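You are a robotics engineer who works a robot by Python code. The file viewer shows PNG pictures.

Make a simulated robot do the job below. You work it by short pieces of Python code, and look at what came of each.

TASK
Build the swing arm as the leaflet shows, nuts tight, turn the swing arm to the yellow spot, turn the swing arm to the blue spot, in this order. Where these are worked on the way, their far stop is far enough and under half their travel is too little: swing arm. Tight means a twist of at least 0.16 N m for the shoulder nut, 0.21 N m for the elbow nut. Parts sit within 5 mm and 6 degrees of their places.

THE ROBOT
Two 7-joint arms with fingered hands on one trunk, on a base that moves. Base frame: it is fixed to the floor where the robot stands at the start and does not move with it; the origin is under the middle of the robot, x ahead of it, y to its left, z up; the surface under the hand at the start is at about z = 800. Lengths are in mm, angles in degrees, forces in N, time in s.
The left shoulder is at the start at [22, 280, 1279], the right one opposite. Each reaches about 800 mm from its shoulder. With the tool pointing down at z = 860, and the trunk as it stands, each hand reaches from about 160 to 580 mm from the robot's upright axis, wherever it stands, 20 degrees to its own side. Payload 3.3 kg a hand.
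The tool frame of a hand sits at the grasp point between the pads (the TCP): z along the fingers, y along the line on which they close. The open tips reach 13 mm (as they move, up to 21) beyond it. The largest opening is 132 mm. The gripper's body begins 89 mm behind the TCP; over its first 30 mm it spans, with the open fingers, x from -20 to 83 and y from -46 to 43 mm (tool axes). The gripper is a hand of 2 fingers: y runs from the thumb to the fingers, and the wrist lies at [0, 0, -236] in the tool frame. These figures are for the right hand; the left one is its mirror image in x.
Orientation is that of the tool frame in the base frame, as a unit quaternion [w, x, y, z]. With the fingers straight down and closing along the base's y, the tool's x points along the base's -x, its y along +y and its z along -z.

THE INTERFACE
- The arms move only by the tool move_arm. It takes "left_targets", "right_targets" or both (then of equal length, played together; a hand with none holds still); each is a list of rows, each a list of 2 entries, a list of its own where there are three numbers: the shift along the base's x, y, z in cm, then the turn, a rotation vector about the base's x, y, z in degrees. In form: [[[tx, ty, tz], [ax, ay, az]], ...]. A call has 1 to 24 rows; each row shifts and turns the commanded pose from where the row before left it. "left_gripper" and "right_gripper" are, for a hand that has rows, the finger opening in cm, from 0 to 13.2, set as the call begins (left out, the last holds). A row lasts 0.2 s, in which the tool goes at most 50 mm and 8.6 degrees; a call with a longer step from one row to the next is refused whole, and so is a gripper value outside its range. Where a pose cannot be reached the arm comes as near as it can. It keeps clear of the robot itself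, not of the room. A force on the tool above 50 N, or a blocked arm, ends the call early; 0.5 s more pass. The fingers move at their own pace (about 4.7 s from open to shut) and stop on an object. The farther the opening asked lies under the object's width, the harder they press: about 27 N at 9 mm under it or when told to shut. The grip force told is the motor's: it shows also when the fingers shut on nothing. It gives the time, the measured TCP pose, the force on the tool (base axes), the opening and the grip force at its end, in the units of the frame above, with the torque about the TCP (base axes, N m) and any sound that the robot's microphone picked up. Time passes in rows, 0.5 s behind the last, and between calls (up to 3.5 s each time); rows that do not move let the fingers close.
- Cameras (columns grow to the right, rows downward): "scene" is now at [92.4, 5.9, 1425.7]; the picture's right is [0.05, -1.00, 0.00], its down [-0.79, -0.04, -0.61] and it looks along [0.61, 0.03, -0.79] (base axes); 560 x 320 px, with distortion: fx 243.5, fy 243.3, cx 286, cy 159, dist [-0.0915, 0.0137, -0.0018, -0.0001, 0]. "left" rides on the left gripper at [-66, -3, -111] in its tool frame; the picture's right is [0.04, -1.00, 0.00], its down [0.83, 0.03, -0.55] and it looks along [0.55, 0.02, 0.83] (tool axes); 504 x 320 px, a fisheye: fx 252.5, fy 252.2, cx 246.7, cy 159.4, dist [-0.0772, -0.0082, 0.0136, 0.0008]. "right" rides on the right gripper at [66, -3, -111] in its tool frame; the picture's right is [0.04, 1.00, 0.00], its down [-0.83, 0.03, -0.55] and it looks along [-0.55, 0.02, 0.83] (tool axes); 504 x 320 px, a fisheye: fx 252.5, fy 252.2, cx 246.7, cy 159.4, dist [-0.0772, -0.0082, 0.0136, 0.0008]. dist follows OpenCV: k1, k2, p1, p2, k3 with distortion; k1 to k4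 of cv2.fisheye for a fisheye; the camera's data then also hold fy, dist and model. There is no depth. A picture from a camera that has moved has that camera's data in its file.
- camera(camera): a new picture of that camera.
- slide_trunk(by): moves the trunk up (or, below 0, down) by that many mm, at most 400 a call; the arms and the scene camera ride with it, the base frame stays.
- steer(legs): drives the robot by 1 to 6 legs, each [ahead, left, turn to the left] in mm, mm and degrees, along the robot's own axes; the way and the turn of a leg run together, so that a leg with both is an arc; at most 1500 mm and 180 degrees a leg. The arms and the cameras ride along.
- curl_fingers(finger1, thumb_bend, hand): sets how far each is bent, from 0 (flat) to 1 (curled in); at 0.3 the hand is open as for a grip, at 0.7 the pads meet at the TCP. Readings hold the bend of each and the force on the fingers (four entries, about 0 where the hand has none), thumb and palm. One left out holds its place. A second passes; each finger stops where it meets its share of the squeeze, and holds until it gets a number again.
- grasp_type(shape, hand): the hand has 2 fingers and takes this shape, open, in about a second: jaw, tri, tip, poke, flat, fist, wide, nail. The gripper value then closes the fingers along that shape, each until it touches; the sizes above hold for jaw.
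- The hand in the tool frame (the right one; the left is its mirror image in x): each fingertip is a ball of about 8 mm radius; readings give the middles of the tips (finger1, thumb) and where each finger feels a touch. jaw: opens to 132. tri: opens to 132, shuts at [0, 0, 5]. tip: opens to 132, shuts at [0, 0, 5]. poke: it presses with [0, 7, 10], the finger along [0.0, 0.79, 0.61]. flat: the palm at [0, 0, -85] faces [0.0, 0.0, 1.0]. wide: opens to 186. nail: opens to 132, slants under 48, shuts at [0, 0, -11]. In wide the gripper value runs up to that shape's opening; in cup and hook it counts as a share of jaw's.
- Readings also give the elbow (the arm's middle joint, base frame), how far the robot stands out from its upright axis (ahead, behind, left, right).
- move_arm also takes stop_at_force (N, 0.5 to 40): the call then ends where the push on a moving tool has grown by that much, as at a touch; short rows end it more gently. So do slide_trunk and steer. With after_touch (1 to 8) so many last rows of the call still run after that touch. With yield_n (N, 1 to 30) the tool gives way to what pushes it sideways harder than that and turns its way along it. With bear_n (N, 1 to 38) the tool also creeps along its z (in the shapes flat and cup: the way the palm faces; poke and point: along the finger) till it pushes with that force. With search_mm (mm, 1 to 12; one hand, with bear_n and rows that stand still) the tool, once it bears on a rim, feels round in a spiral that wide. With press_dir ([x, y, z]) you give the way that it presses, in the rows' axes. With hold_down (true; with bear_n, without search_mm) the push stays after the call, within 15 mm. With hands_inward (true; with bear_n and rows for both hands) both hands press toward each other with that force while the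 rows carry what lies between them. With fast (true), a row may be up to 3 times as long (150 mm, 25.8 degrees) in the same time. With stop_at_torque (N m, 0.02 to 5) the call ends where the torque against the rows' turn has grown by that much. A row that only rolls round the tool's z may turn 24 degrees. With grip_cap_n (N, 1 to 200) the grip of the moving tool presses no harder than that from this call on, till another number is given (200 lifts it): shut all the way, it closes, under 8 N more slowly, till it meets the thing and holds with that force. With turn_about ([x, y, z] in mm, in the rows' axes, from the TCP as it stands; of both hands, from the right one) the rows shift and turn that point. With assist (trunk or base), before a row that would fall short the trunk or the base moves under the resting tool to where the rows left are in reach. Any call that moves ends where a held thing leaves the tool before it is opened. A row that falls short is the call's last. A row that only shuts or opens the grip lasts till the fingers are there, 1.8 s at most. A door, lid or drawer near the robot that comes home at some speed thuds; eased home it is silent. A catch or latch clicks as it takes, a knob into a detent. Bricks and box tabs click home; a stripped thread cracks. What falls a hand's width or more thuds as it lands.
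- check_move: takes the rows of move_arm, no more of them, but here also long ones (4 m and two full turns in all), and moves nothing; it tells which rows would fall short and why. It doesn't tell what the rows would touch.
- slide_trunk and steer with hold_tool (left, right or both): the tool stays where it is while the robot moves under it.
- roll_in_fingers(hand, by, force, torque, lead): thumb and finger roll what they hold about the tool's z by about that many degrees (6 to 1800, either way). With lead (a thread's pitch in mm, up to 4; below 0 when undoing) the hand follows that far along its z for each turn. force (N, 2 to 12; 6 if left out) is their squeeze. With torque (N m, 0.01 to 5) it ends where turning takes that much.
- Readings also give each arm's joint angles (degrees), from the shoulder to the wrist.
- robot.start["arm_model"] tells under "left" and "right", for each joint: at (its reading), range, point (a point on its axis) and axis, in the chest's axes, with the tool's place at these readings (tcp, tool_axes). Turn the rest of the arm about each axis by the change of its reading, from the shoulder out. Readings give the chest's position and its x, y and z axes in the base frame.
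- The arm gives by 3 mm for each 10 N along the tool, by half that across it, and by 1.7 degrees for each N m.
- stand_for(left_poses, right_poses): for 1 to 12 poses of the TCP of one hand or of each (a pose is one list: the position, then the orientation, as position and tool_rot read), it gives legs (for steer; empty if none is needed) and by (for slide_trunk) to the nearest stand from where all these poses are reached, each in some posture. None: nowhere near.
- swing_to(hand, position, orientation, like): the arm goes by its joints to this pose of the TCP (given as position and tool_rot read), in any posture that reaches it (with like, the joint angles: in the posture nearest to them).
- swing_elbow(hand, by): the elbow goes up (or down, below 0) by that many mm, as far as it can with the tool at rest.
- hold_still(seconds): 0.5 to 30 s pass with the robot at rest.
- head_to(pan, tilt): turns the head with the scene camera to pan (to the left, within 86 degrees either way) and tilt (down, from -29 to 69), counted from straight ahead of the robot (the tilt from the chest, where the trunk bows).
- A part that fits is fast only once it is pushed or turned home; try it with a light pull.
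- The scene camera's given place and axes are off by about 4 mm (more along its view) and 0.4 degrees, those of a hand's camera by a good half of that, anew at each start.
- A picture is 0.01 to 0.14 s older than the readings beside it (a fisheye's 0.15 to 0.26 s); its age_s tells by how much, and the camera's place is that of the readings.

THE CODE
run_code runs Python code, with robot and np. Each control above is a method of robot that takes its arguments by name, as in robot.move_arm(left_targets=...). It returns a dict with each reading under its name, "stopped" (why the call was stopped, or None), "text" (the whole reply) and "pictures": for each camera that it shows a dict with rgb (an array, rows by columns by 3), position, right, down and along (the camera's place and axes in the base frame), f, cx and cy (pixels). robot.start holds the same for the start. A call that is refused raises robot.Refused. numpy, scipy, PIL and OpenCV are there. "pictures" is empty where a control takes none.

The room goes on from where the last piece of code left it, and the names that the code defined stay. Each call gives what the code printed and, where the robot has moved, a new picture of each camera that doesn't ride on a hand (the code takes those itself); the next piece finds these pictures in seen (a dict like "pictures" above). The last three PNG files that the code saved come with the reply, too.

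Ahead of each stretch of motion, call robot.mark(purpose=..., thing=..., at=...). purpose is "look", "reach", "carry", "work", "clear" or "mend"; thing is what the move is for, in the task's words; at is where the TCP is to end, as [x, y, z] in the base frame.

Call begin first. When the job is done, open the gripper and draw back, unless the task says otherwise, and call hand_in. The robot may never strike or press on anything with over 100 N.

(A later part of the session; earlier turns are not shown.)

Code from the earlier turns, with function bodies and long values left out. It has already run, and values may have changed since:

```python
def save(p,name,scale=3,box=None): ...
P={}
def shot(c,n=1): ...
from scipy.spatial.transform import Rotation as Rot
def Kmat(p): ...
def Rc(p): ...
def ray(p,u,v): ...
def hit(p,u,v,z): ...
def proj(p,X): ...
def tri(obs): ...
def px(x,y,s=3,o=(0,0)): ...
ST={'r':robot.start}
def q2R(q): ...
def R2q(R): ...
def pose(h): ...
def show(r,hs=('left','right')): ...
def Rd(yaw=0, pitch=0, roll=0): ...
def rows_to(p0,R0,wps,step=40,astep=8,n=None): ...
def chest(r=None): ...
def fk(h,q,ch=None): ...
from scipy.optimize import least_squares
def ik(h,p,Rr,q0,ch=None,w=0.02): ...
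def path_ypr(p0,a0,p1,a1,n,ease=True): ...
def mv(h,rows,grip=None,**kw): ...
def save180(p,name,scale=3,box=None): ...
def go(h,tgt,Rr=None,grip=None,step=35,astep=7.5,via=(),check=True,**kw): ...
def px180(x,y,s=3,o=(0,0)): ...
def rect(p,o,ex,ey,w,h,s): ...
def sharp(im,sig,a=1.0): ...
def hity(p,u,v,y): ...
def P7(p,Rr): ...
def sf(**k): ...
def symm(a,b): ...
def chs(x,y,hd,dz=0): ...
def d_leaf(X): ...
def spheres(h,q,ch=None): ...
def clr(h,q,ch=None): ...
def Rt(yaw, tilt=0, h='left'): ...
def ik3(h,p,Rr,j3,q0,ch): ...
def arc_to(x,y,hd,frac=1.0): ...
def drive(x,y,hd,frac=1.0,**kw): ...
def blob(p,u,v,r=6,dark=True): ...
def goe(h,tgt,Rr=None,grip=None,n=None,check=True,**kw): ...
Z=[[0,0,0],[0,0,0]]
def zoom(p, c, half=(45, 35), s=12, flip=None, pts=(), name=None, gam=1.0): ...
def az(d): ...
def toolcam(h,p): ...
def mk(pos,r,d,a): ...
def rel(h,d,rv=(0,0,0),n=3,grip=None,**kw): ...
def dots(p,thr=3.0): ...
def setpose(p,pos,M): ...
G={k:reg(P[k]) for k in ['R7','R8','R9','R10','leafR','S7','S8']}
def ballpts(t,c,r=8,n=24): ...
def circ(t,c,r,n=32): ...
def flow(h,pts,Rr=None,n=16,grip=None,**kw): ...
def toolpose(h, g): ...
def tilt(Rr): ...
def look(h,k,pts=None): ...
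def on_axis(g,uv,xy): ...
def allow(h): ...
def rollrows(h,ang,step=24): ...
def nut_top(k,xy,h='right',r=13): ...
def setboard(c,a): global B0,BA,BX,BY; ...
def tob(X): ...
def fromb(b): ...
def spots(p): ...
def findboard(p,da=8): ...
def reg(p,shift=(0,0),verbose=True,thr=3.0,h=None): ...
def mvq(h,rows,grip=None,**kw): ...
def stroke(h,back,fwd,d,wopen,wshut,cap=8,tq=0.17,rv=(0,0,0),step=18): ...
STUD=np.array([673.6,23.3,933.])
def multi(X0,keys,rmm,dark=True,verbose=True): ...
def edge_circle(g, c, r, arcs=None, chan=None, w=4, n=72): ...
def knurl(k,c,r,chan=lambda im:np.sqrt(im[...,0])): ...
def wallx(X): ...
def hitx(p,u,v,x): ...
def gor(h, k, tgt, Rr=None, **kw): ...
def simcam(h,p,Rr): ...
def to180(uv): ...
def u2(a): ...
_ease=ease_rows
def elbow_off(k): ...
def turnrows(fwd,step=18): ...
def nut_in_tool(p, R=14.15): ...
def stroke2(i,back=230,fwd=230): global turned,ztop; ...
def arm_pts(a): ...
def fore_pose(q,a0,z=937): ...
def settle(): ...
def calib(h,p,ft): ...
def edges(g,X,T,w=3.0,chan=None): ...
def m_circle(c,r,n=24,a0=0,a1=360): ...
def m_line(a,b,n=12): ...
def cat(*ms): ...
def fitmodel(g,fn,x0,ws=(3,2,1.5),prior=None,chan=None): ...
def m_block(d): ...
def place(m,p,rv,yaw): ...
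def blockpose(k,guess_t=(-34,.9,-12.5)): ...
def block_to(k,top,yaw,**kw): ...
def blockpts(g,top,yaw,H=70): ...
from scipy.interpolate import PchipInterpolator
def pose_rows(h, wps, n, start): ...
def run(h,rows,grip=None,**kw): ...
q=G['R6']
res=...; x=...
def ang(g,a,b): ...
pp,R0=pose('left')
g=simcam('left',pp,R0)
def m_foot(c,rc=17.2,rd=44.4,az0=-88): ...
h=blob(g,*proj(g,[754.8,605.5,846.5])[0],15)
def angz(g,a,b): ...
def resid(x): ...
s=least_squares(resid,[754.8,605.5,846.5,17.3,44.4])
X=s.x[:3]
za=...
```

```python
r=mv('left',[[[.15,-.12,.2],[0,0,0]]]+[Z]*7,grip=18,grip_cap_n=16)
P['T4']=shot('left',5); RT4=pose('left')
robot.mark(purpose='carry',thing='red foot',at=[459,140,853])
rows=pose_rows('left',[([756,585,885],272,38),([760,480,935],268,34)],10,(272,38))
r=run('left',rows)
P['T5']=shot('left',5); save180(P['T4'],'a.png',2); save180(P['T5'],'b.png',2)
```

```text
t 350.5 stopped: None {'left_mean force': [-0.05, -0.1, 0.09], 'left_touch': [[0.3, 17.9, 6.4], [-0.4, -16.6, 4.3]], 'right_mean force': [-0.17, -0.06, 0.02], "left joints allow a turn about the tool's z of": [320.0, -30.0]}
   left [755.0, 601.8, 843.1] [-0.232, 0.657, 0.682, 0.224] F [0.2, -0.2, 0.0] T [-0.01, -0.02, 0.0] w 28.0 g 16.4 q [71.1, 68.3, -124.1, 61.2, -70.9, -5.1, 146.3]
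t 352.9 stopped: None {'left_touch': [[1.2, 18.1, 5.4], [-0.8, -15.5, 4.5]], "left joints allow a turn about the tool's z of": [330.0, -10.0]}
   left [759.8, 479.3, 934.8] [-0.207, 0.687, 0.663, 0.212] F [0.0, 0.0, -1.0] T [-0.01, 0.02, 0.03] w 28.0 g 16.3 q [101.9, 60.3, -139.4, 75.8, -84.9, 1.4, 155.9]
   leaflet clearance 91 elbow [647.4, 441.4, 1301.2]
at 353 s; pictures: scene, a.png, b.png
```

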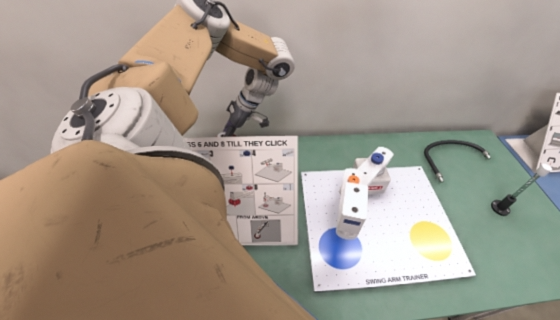

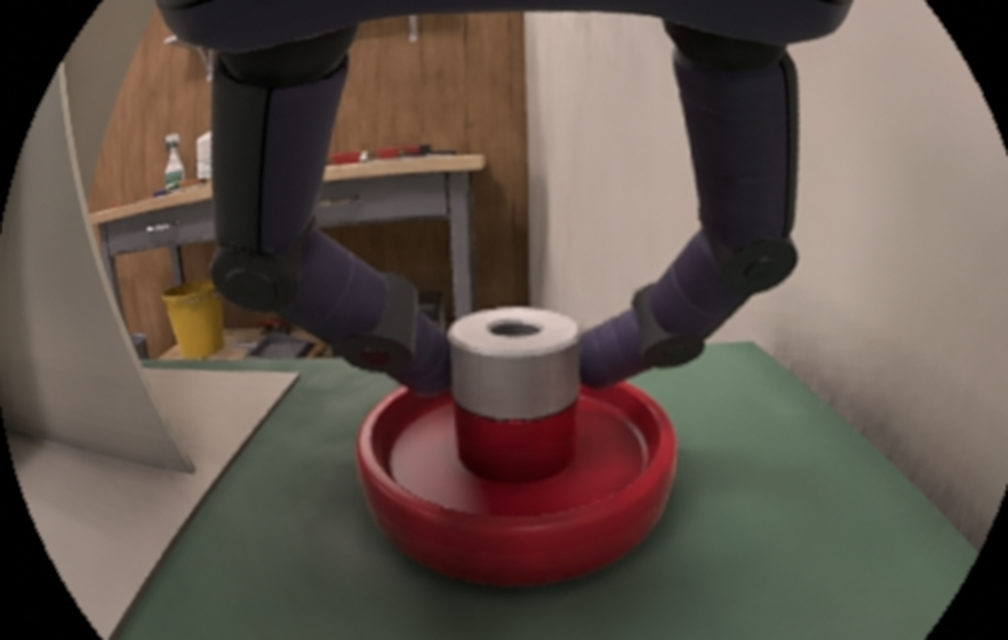

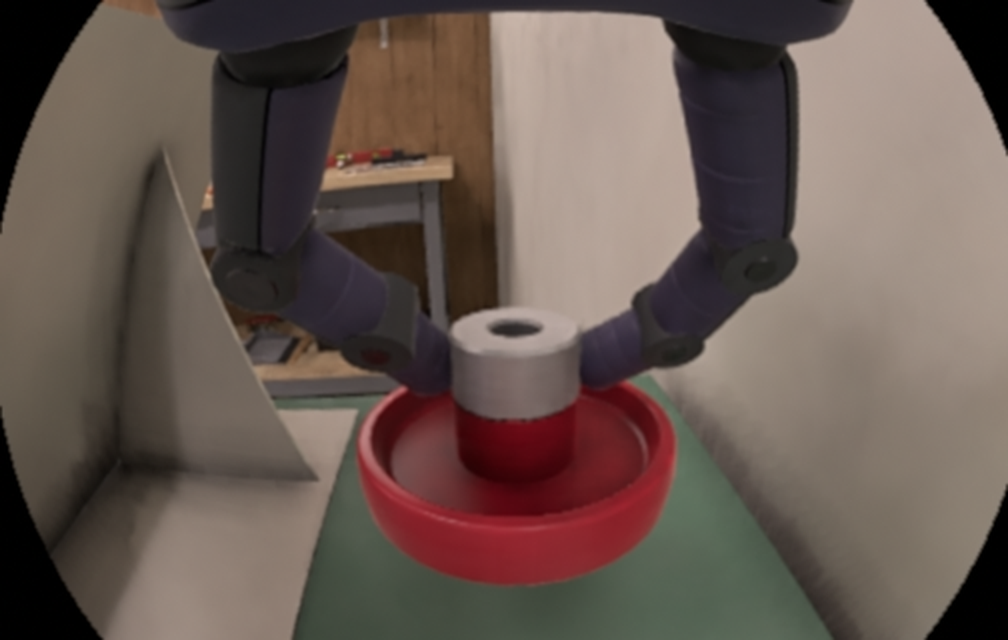

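```python
rows=pose_rows('left',[([752,310,1020],252,20),([690,160,1095],215,15),([530,70,1095],165,15),([405,70,1090],128,15)],24,(268,34))
r=run('left',rows)
r=drive(125,-25,15)
robot.mark(purpose='look',thing='red foot',at=[459,140,853])
r=show(robot.head_to(pan=10,tilt=60),'left')
tp,tR=look('left','T6'); save180(P['T6'],'a.png',2)
```

```text
Traceback (most recent call last):
  File "code107", line 3, in <module>
    r=run('left',rows)
  File "code101", line 12, in run
    r=mv(h,rows,grip,**kw); print('   leaflet clearance',clr(h,r[h+'_joint angles']),'elbow',r[h+'_elbow']); return r
  File "code7", line 5, in mv
    r=robot.move_arm(**a,**kw); return show(r,h)
Refused: row 10 steps farther than a row can; nothing moved
at 353 s; pictures: scene
```

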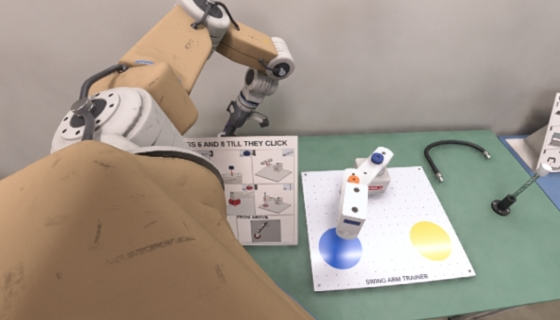

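```python
def pose_rows(h,wps,n,start,ez=.5):
    p0,R0=pose(h); Q=np.array([[*p0,*start]]+[[*p,y,t] for p,y,t in wps],float); D=np.diff(Q,axis=0)
    s=np.r_[0,np.cumsum(np.maximum(np.linalg.norm(D[:,:3],axis=1),5.5*np.linalg.norm(D[:,3:],axis=1)))]; s/=s[-1]
    u=np.linspace(0,1,n+1)[1:]; u=(1-ez)*u+ez*(3*u*u-2*u**3); X=PchipInterpolator(s,Q)(u)
    rows=rows_to(p0,R0,[(x[:3],Rt(x[3],x[4],h)) for x in X],n=1); A_=np.array(rows); print('max step',np.linalg.norm(A_,axis=2).max(0).round(2)); return rows
robot.mark(purpose='carry',thing='red foot',at=[459,140,853])
rows=pose_rows('left',[([752,310,1020],250,20),([690,160,1095],215,15),([530,70,1095],170,15),([405,70,1090],135,15)],24,(268,34),.25)
r=run('left',rows)
r=drive(125,-25,15)
robot.mark(purpose='look',thing='red foot',at=[459,140,853])
r=show(robot.head_to(pan=10,tilt=60),'left')
tp,tR=look('left','T6'); save180(P['T6'],'a.png',2)
```

```text
max step [3.85 7.58]
t 358.8 stopped: None {'left_touch': [[1.1, 18.1, 6.5], [-2.2, -15.7, 3.8]], "left joints allow a turn about the tool's z of": [300.0, -50.0]}
   left [404.0, 72.3, 1090.4] [0.051, 0.917, -0.379, 0.116] F [0.6, 0.5, -1.8] T [0.03, 0.01, 0.02] w 28.0 g 15.8 q [130.5, 6.8, -109.8, 122.4, -64.7, 13.7, 123.1]
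   leaflet clearance 268 elbow [496.1, 246.8, 1470.1]
t 362.3 stopped: None {'left_touch': [[0.9, 18.5, 5.3], [-1.2, -15.5, 4.0]], 'cut short': 'leg 1'}
   left [420.9, 175.2, 1089.8] [-0.026, 0.967, 0.223, 0.124] F [0.6, 0.2, -1.5] T [0.02, 0.02, -0.01] w 28.0 g 15.5 q [130.6, 6.9, -109.8, 122.6, -64.7, 13.7, 123.1]
   right [517.9, -270.1, 1104.0] [-0.001, -0.604, 0.797, 0.0] F [-0.1, -0.5, -0.4] T [0.0, 0.0, -0.01] w 45.3 g 0.1 q [134.3, 53.8, -116.3, 127.0, -83.7, 25.7, 10.8]
   leg [ 120. -308.   69.] base [126.8, -28.4, 16.8] chest [133.2, -27.7, 1289.5]
t 363.9 stopped: None {'left_touch': [[1.3, 17.9, 5.8], [-1.8, -15.5, 4.1]]}
   left [421.6, 174.3, 1089.9] [-0.027, 0.967, 0.222, 0.124] F [-0.1, -0.6, -0.8] T [-0.01, -0.03, -0.03] w 28.0 g 16.0 q [130.5, 6.8, -109.8, 122.4, -64.7, 13.7, 123.1]
reg n 53 res 0.08 dpos [ 2.1 -0.6  1.2] drot [-0.03  0.04  0.22]
T6 tool [ 422.4  174.3 1090.4] tilt [13.05  6.17] yaw -153.87
at 364 s; pictures: scene, a.png
```

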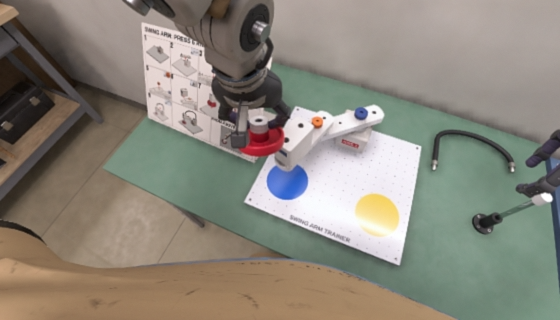

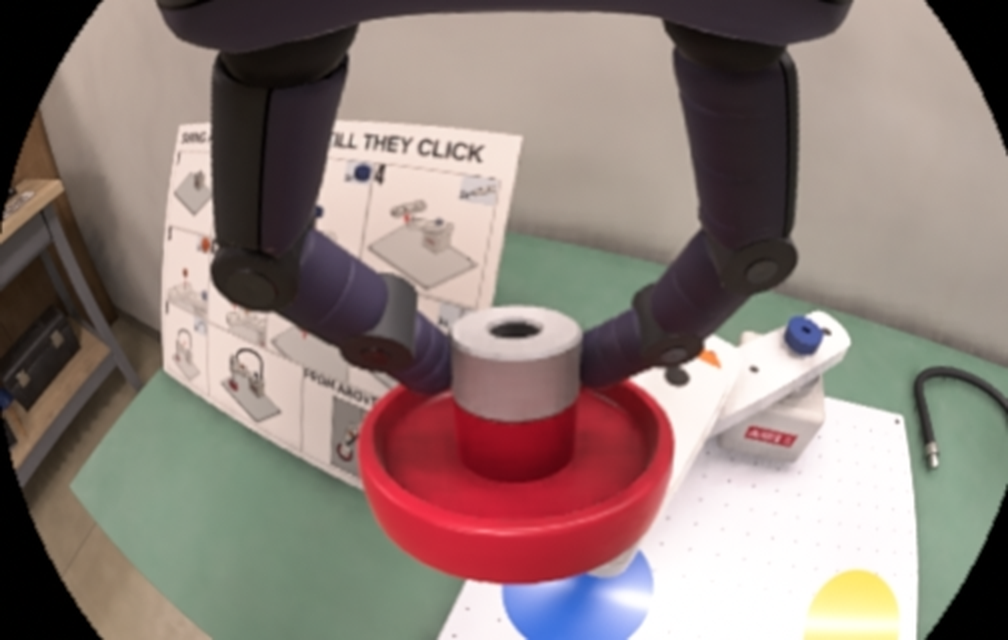

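```python
robot.mark(purpose='carry',thing='red foot',at=[459,140,853])
rows=pose_rows('left',[([375,160,1055],198,17),([365,150,950],185,29),([385,146,880],177,38),([430,143,866],175,38)],19,(206,14.6))
r=run('left',rows); settle()
tp,tR=look('left','T7'); save180(P['T7'],'a.png')
```

```text
max step [2.04 3.63]
NOT MOVED left hand would fall short: row 10, 11, 12, 13 (row 10: the arm would meet the robot's body; short by 20.0 mm and 3.0 degrees; another posture of the arm reaches the last pose; with assist the robot looks for a place from which the rows are in reach)
left fingertips at the last pose, as now bent (base frame): [[431.0, 120.0, 862.0], [434.0, 164.0, 863.0]]
Traceback (most recent call last):
  File "code109", line 4, in <module>
    r=run('left',rows); settle()
  File "code101", line 11, in run
    if not c.startswith('every'): print('NOT MOVED',c); raise RuntimeError('short')
                                                        ^^^^^^^^^^^^^^^^^^^^^^^^^^^
RuntimeError: short
at 364 s; pictures: scene
```

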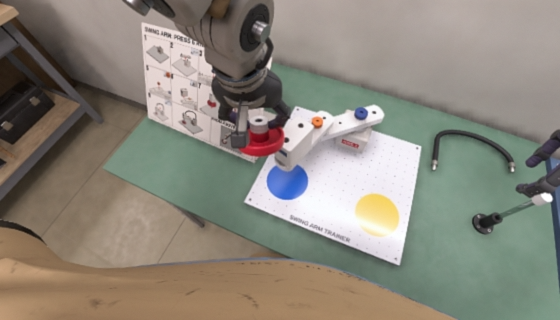

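```python
rows=pose_rows('left',[([385,185,1055],192,15),([375,187,950],168,22),([392,178,882],156,33),([432,154,866],155,38)],19,(206,14.6))
r=run('left',rows); settle()
tp,tR=look('left','T7'); save180(P['T7'],'a.png')
```

```text
max step [1.93 4.57]
t 368.0 stopped: None {'left_touch': [[0.5, 18.4, 6.3], [-0.8, -15.7, 4.4]], "left joints allow a turn about the tool's z of": [190.0, -240.0]}
   left [430.6, 155.1, 866.4] [0.071, 0.924, -0.202, 0.317] F [0.8, -0.4, -1.3] T [0.03, 0.02, -0.06] w 28.1 g 15.5 q [71.9, 32.1, -121.9, 120.0, -12.3, -51.0, 8.7]
   leaflet clearance 127 elbow [262.2, 442.7, 1195.4]
reg n 40 res 0.08 dpos [ 1.6 -2.1 -0. ] drot [-0.17 -0.06  0.09]
T7 tool [431.8 153.8 865. ] tilt [ 31.99 -15.12] yaw 155.63
at 369 s; pictures: scene, a.png
```

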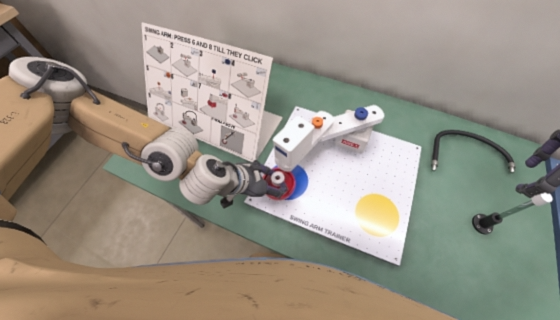

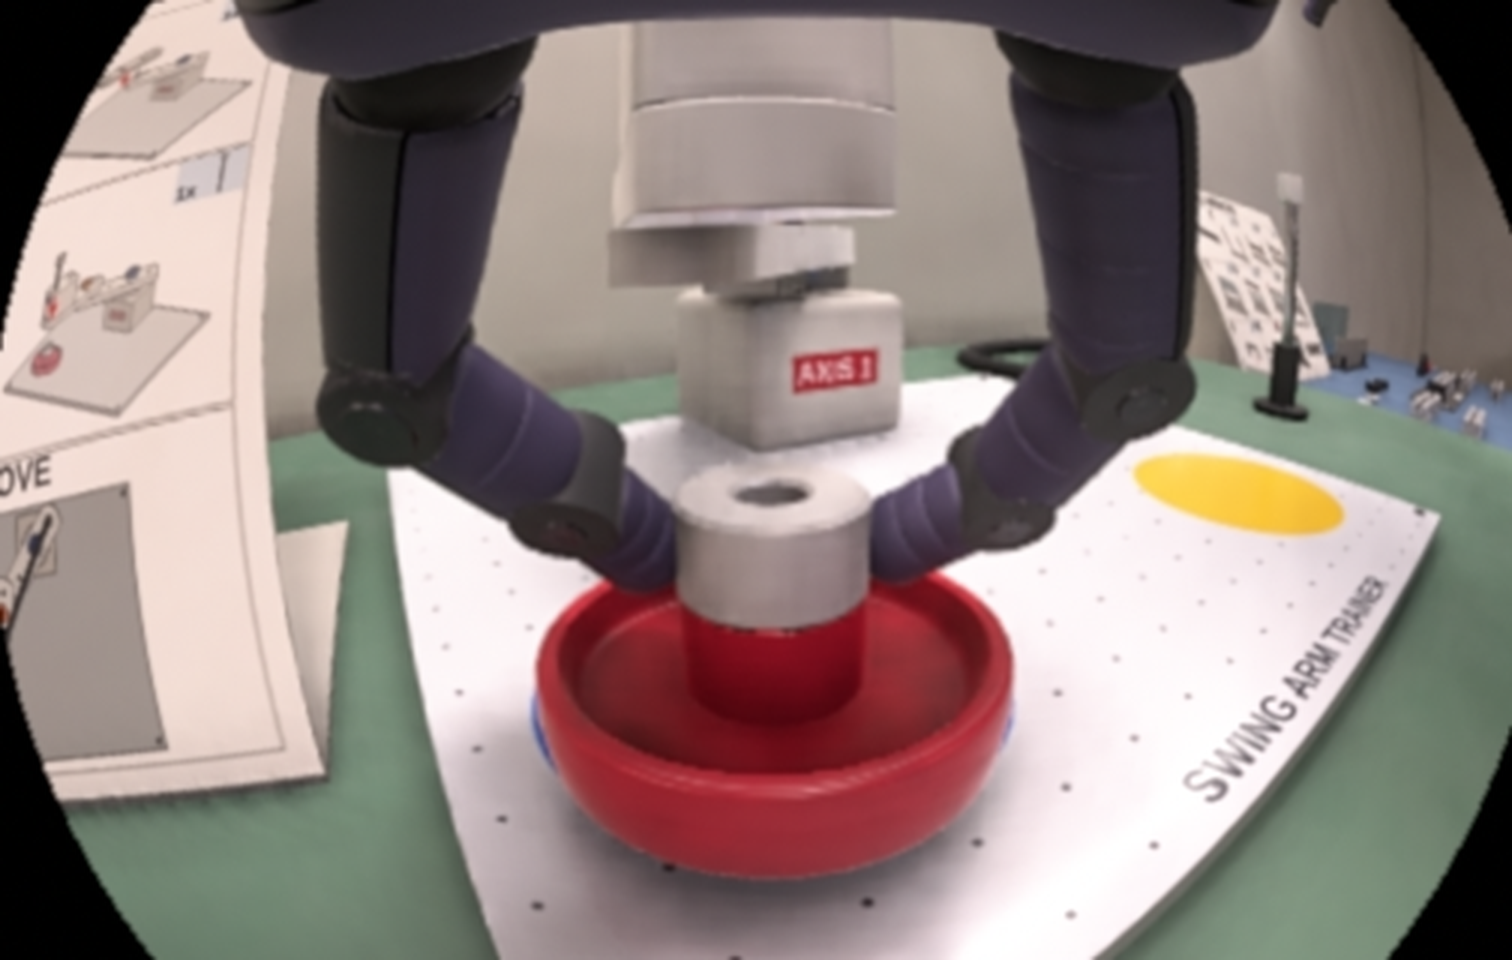

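```python
g=G['H10']; x,res=fitmodel(g,lambda x:place(cat(m_circle([0,0,0],6.88),m_circle([-49.55,0,0],6.63)),x[:3],(0,0),x[3]),[462.5,140,1009,166.5],ws=(6,3,2)); print('H10',x,res)
def m_foot(a0,d):
    # a0: azimuth (foot frame) toward the camera
    rb,zb,rd,rc,zc,zh,rh,zr=d; ms=[m_circle([0,0,zb],rb,20,a0-45,a0+45),m_circle([0,0,zc],rc,10,a0-55,a0+55),m_circle([0,0,0],rh,6,a0-50,a0+50)]
    for s in (1,-1):
        ms+=[m_line(rc*u2(a0+s*82)+[0,0,-3],rc*u2(a0+s*82)+[0,0,-14],6),m_line(rd*u2(a0+s*69)+[0,0,-33],rd*u2(a0+s*69)+[0,0,-42],6),m_circle([0,0,zr],rd-.5,8,a0+s*90,a0+s*125)]
    return cat(*ms)
chF=lambda im:np.sqrt(im[...,1])
g=G['T3']; a0=az(g['position']-X)
x,res=fitmodel(g,lambda x:place(m_foot(a0,[44.75,x[0],x[1],x[2],x[3],0,x[4],x[5]]),X+[x[6],0,0],(0,0),0),[-45.5,45,17,-16.3,6.6,-28.5,0],chan=chF); print(x,res); FD=[44.75,x[0],x[1],x[2],x[3],0,x[4],x[5]]
def footpose(k,c0,rv0=(0,0)):
    g=G[k]; a0=az(g['position']-c0); x,res=fitmodel(g,lambda x:place(m_foot(a0,FD),x[:3],x[3:5],0),[*c0,*rv0],ws=(6,4,2,1.5),chan=chF)
    Rm=Rot.from_rotvec(np.radians([x[3],x[4],0])); print(k,'foot top',x.round(2),round(res,2),'grip',(x[:3]+Rm.apply([0,0,-9])).round(1),'bottom',(x[:3]+Rm.apply([0,0,-45.6])).round(1))
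    zoom(g,px180(770,670),(90,78),6,name='a.png',pts=proj(g,place(m_foot(a0,FD),x[:3],x[3:5],0)[0])); return x[:3],Rm
ftool=RT4[1].inv().apply(X-RT4[0]); fp,fR=footpose('T7',tp+tR.apply(ftool))
```

```text
H10 [ 462.228  140.508 1010.131  166.343] 0.10711199779908981
[-45.146  44.089  16.967 -16.445   5.369 -28.136   0.035] 0.14150869371862906
T7 foot top [433.25 152.15 870.45  -0.56  -0.85] 0.2 grip [433.4 152.1 861.5] bottom [433.9 151.7 824.9]
at 369 s; pictures: a.png
```

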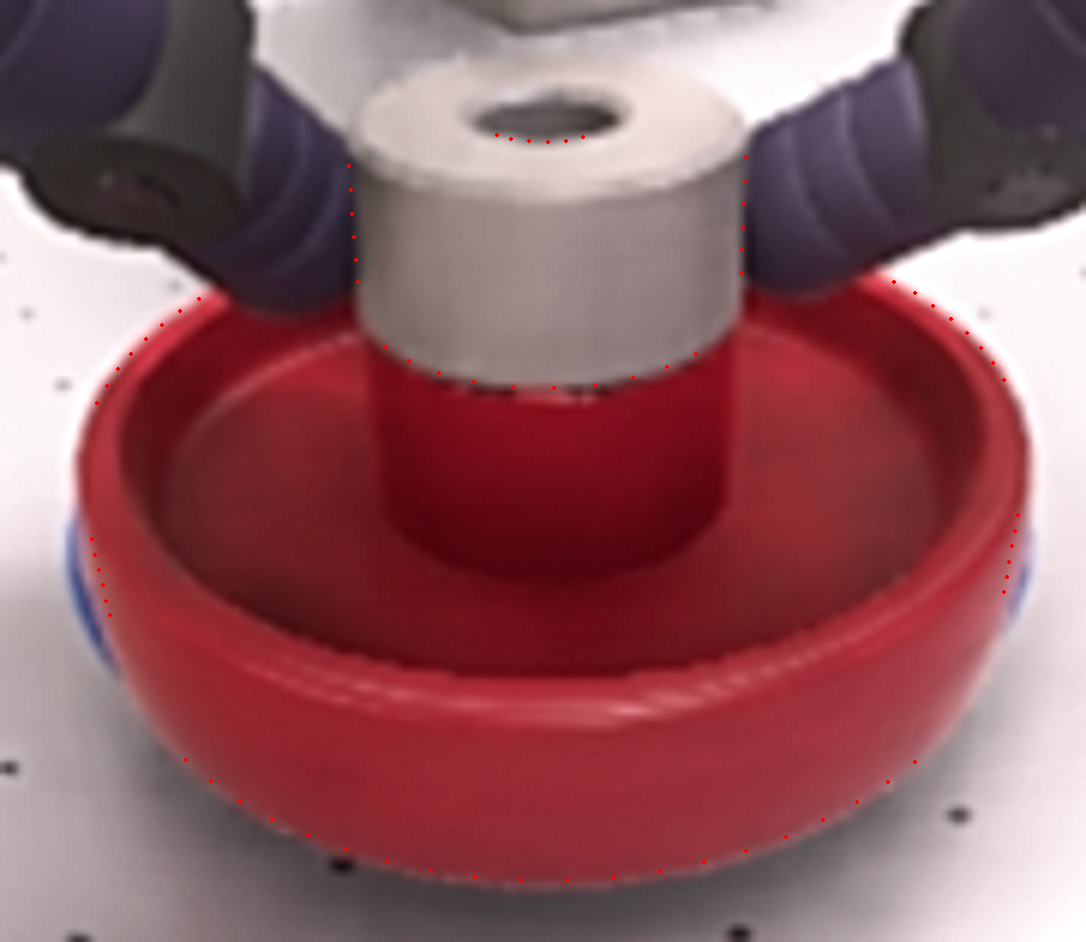

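```python
RH=np.array([462.3,140.3,939.]); d=RH-(fp+fR.apply([0,0,-30]))
rows=_ease([d[0],d[1],-9.5],[0,0,0],7)+[[[0,0,-.08],[0,0,0]]]*8
r=run('left',rows,stop_at_force=3.5); settle()
tp,tR=look('left','T8'); fp,fR=footpose('T8',tp+tR.apply(ftool)); save180(P['T8'],'b.png')
```

```text
t 371.8 stopped: stopped in row 13 (left hand): the force on the tool changed by as much as was asked; the commanded pose now lies on the row's line, as far along as the tool got {'left_touch': [[1.5, 17.3, 6.0], [-0.8, -16.4, 3.5]], "left joints allow a turn about the tool's z of": [200.0, -260.0], 'stopped in row 13 (left hand)': "the force on the tool changed by as much as was asked; the commanded pose now lies on the row's line, as far along as the tool got"}
   left [460.2, 142.4, 854.3] [0.073, 0.924, -0.202, 0.317] F [0.4, -0.7, 0.7] T [0.01, -0.04, -0.01] w 27.8 g 15.7 q [71.1, 27.3, -119.3, 112.2, -15.2, -47.2, 11.2]
   leaflet clearance 106 elbow [277.3, 425.0, 1184.2]
reg n 49 res 0.07 dpos [ 1.  -2.5 -0.1] drot [-0.26  0.05  0.08]
T8 tool [461.4 141.3 853.6] tilt [ 31.91 -15.08] yaw 155.65
T8 foot top [462.44 139.78 859.54  -0.26  -0.5 ] 0.18 grip [462.5 139.7 850.5] bottom [462.8 139.6 813.9]
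at 372 s; pictures: scene, a.png, b.png
```

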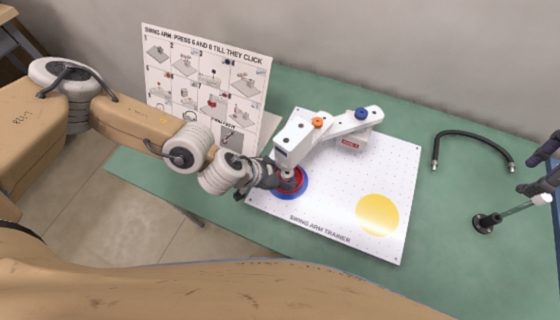

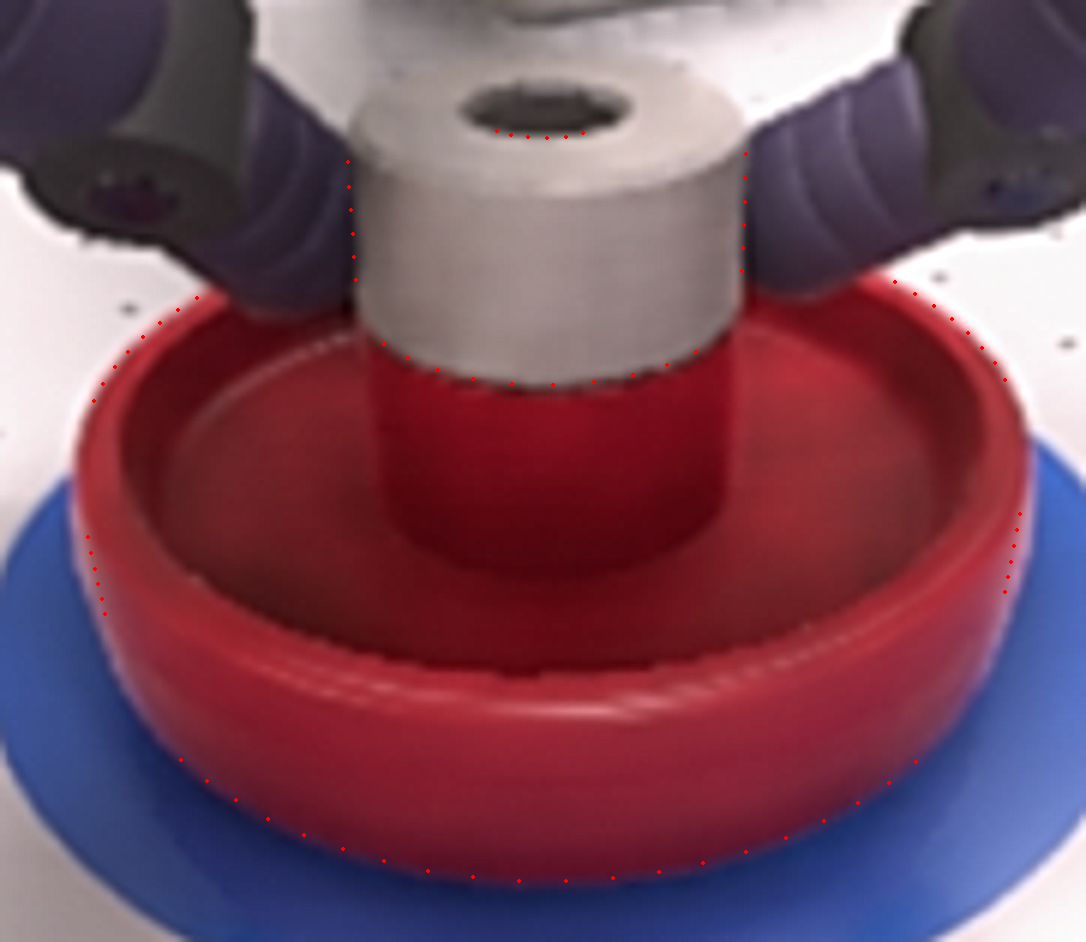

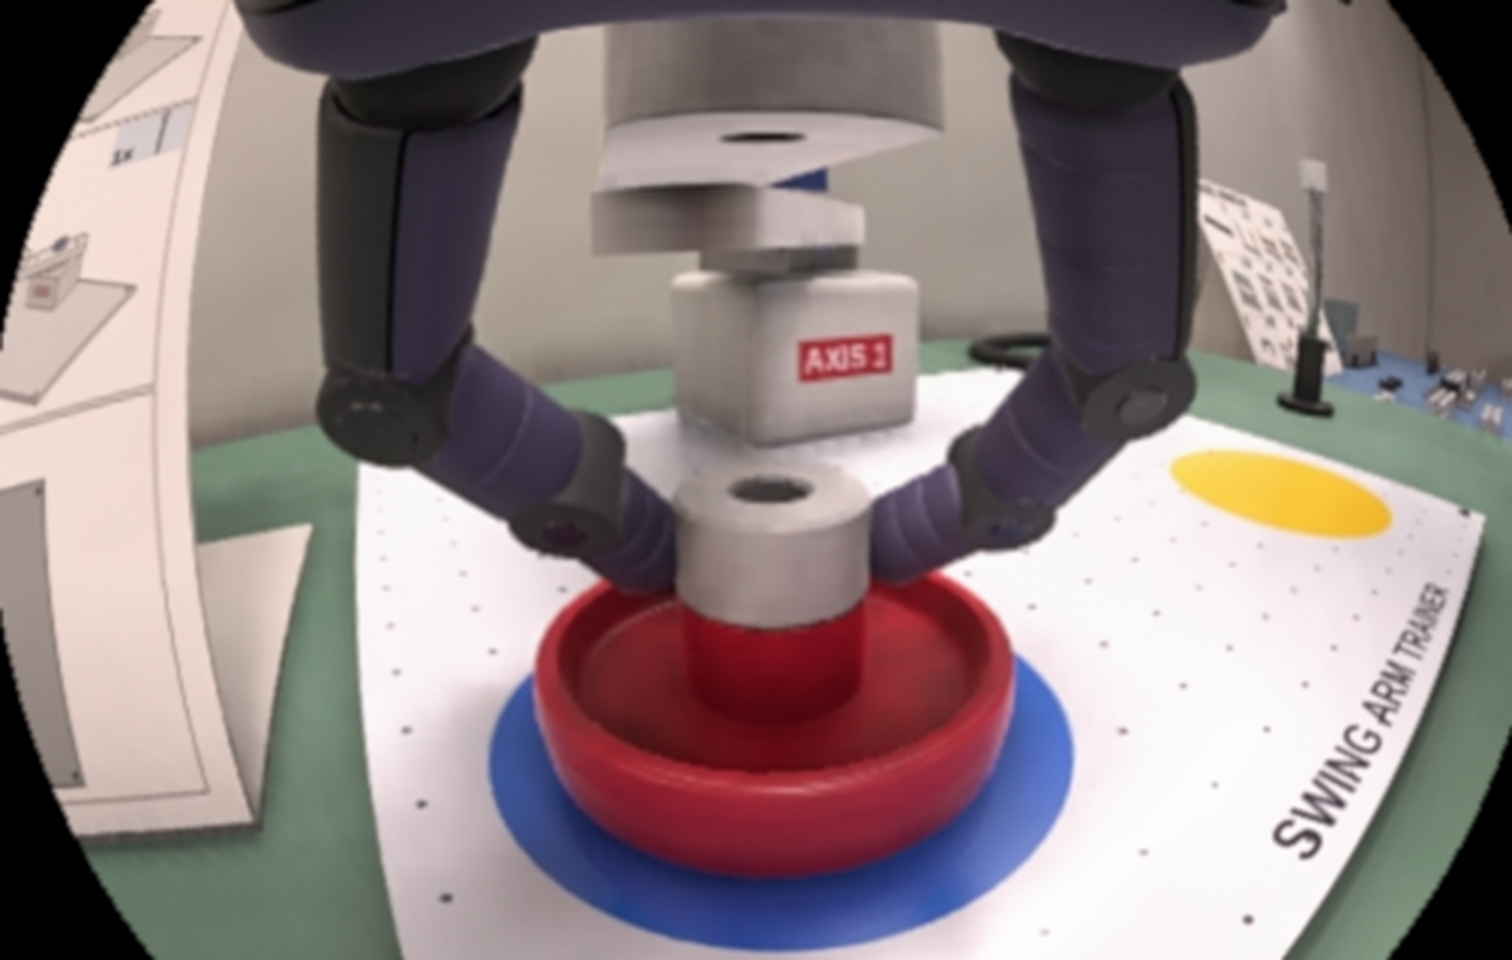

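```python
g=G['T8']; a0=az(g['position']-fp)
x,res=fitmodel(g,lambda x:m_circle([x[0],x[1],812],x[2],50,a0-100,a0+100),[462,139,55],ws=(8,4,2),chan=lambda im:np.sqrt(im[...,0])); print('spot',x,res)
for k in ['S7','R10']:
    xx,res=fitmodel(G[k],lambda x:m_circle([x[0],x[1],812],x[2],50,*((0,360) if k=='S7' else (170,330))),[462,139,55],ws=(4,2),chan=lambda im:np.sqrt(im[...,0])); print('spot',k,xx,res)
xx,res=fitmodel(G['F8'],lambda x:m_circle([x[0],x[1],812],x[2],50),[477,-117,55],ws=(4,2),chan=lambda im:np.sqrt(im[...,2])); print('yellow',xx,res,az(np.r_[xx[:2],0]-STUD)); YS=xx
uh=on_axis(g,px180(763,137),RH); so=on_axis(g,px180(770,489),RH); print(uh,so)
```

```text
spot [461.557 138.874  58.142] 0.0704838369441187
spot S7 [461.306 138.887  57.976] 0.09540206144276113
spot R10 [461.338 138.148  57.11 ] 0.020920385686123262
yellow [ 476.587 -116.539   57.365] 0.075239889252285 -144.6330265227242
[462.217 140.131 918.8  ] [462.162 140.018 860.227]
at 372 s; pictures: none, as the robot has not moved
```

```python
robot.mark(purpose='clear',thing='red foot',at=[412,164,868])
r=mv('left',[Z]*5+_ease([-48,22,14],[0,0,0],5),grip=46,grip_cap_n=200); settle()
tp,tR=look('left','T9'); fp,fR=footpose('T9',fp)
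P['K0']=shot('right',5); G['K0']=reg(P['K0']); P['SK']=shot('scene',5); G['SK']=reg(P['SK'])
KT=tri([(G['T8'],*px180(1314,160)),(G['scene0'],*px(1343,355))]); print(KT); KT=KT[0]
zb=zoom(G['SK'],proj(G['SK'],KT-[0,0,100])[0],(50,30),12,name='b.png',pts=np.r_[circ(G['SK'],KT,11,12),circ(G['SK'],KT-[0,0,25],11,12),circ(G['SK'],[*KT[:2],862],11,12),circ(G['SK'],[*KT[:2],806],27,20)])
zc=zoom(G['H5'],proj(G['H5'],KT-[0,0,140])[0],(30,35),12,name='c.png')
```

```text
t 375.4 stopped: None {"left joints allow a turn about the tool's z of": [190.0, -190.0]}
   left [411.6, 164.5, 868.8] [0.072, 0.924, -0.202, 0.317] F [-0.4, -0.7, -0.5] T [0.01, 0.0, -0.01] w 45.7 g 0.2 q [70.4, 36.4, -122.7, 124.1, -8.1, -52.8, 3.0]
reg n 40 res 0.08 dpos [ 1.5 -3.3  1.6] drot [-0.14  0.05  0.15]
T9 tool [412.8 163.7 868.6] tilt [ 31.91 -15.07] yaw 155.67
T9 foot top [460.75 140.67 860.68  -2.43  -4.15] 0.19 grip [461.4 140.3 851.7] bottom [464.  138.7 815.2]
reg n 57 res 0.2 dpos [ 0.7 -0.7 -0.4] drot [0.25 0.29 0.26]
reg n 76 res 0.1 dpos [1.2 0.6 3.8] drot [0.58 0.2  0.03]
(array([ 575.3, -389.8, 1003.7]), [array([0.1, 0.1]), array([0. , 0.1])])
at 376 s; pictures: scene, a.png, b.png, c.png
```

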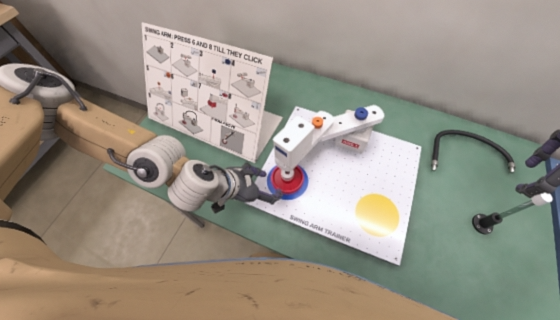

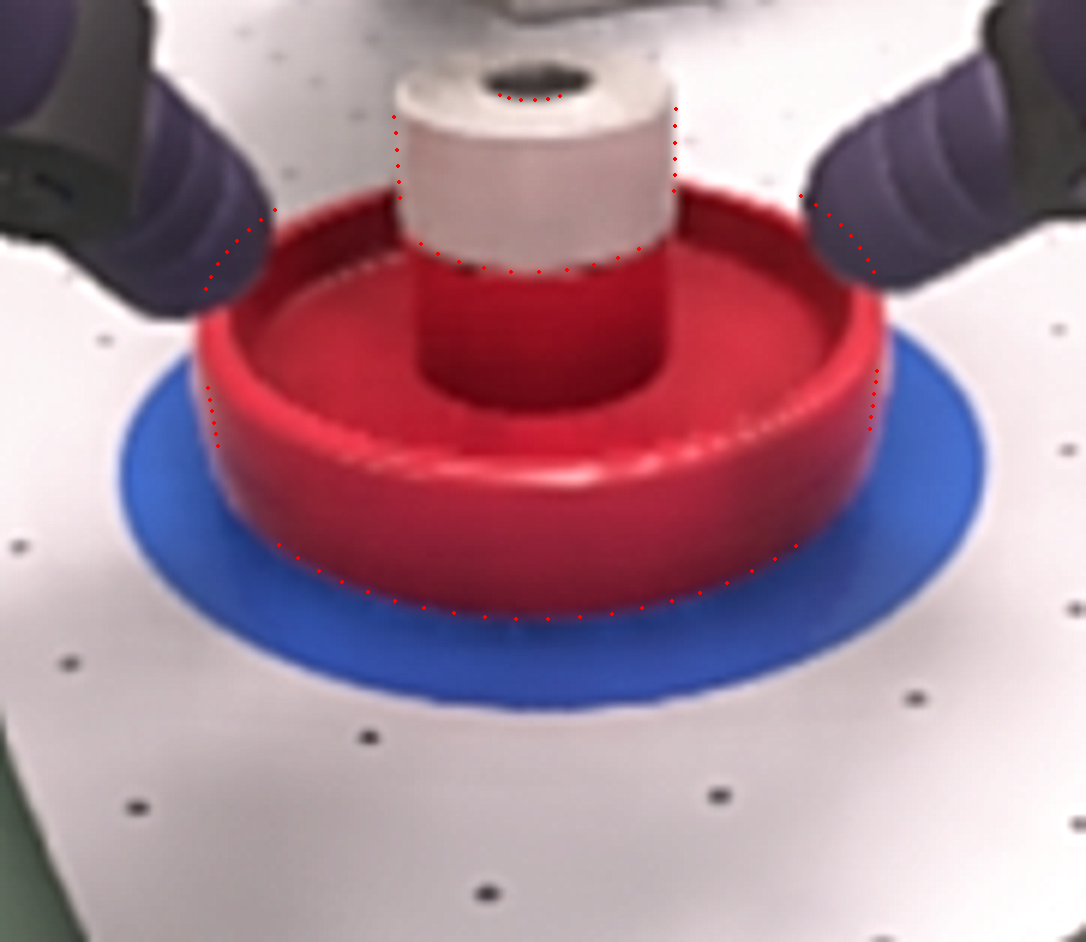

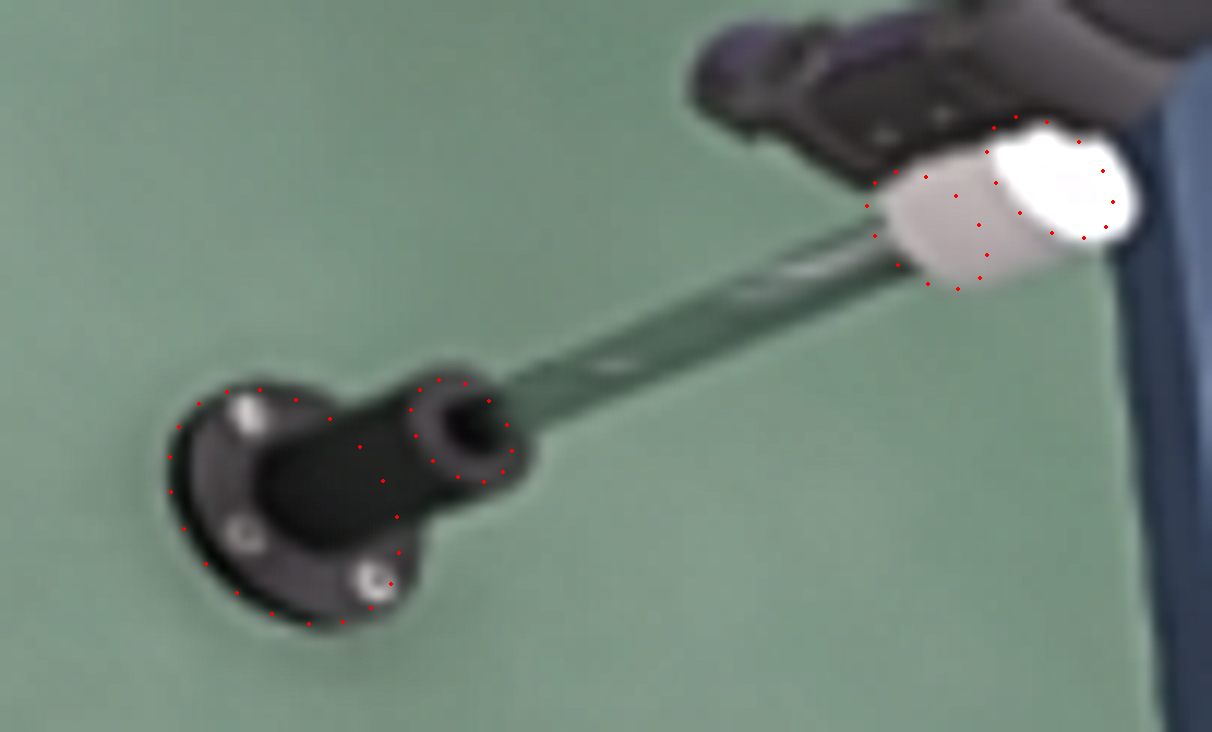

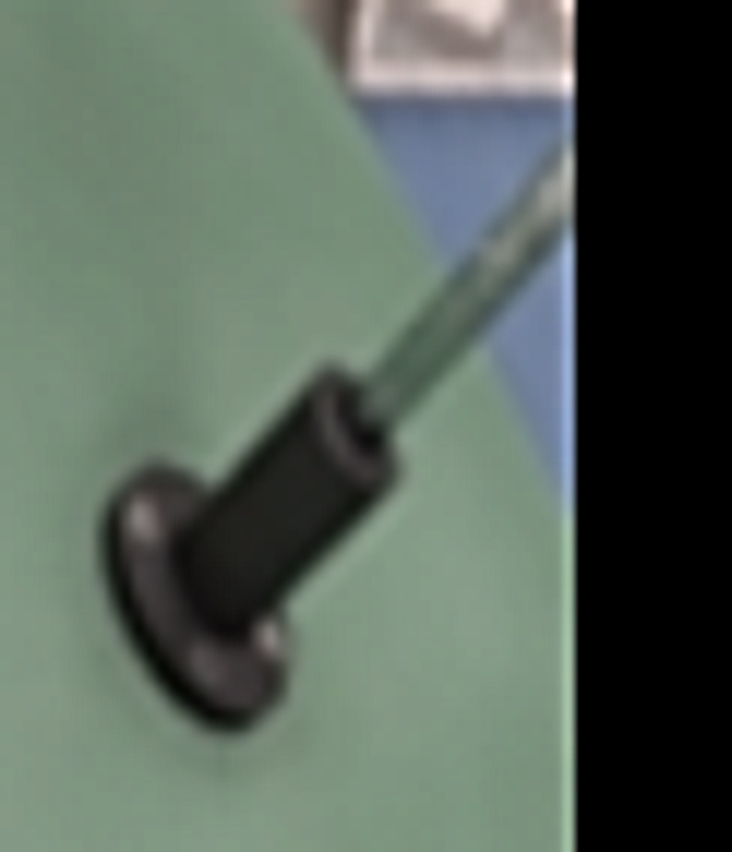

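```python
import inspect
import dis
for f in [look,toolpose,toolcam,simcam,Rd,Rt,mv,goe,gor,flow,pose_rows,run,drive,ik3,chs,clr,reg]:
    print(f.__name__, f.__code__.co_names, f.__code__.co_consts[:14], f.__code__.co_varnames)
P['a1']=shot('scene',3); P['a2']=shot('right',3); P['a3']=shot('left',3)
save(P['a1'],'a1.png',3); save(P['a2'],'a2.png',3); save(P['a3'],'a3.png',3)
```

```text
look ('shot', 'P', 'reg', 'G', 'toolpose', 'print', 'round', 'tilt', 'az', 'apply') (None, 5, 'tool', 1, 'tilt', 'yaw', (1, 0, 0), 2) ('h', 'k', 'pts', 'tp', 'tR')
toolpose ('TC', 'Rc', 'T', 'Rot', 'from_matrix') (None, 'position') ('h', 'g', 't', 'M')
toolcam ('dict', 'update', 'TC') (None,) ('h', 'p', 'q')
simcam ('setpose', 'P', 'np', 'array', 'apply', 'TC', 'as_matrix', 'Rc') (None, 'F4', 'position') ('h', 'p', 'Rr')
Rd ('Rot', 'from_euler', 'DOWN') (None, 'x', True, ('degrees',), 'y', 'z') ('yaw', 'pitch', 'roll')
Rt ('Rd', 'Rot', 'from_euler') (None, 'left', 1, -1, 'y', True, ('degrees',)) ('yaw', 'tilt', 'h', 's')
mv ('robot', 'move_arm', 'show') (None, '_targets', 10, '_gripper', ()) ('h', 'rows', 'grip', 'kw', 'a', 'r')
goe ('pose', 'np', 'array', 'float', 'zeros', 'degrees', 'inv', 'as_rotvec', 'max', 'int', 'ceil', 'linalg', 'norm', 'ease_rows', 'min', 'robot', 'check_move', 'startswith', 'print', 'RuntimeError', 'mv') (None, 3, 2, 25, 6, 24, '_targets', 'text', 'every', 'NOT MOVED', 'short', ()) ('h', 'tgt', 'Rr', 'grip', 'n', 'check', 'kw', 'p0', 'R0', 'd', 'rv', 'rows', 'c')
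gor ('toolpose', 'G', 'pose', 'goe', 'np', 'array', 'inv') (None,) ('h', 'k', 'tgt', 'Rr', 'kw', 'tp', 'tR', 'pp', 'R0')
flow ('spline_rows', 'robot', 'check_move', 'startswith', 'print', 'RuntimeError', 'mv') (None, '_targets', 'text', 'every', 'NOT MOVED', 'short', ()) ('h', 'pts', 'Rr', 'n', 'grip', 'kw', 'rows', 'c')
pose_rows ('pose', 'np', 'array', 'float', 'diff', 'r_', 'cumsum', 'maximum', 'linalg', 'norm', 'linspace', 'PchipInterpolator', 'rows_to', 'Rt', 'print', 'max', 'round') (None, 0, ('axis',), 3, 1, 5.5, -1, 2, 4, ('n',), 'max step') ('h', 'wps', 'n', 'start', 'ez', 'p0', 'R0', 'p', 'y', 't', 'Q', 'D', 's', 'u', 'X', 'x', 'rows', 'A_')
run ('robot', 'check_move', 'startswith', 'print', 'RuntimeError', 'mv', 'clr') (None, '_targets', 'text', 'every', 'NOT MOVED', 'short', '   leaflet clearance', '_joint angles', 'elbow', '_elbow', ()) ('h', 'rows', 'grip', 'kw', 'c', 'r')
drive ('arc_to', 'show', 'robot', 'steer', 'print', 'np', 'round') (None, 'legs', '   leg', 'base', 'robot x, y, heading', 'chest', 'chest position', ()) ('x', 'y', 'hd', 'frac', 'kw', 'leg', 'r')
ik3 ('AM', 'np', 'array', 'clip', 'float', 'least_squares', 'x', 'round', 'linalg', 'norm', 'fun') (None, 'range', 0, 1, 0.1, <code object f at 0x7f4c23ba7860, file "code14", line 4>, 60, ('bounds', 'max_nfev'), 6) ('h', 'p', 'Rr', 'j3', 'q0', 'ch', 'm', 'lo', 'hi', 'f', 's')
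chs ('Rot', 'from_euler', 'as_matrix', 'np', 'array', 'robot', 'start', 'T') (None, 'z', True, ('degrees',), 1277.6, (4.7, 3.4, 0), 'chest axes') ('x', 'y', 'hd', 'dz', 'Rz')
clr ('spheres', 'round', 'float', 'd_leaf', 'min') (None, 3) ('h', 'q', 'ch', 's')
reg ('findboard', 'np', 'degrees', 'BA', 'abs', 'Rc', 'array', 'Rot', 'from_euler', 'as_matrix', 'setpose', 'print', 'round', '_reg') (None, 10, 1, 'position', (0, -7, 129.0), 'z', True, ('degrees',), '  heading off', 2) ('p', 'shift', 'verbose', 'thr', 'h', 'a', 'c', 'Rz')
at 376 s; pictures: a1.png, a2.png, a3.png
```

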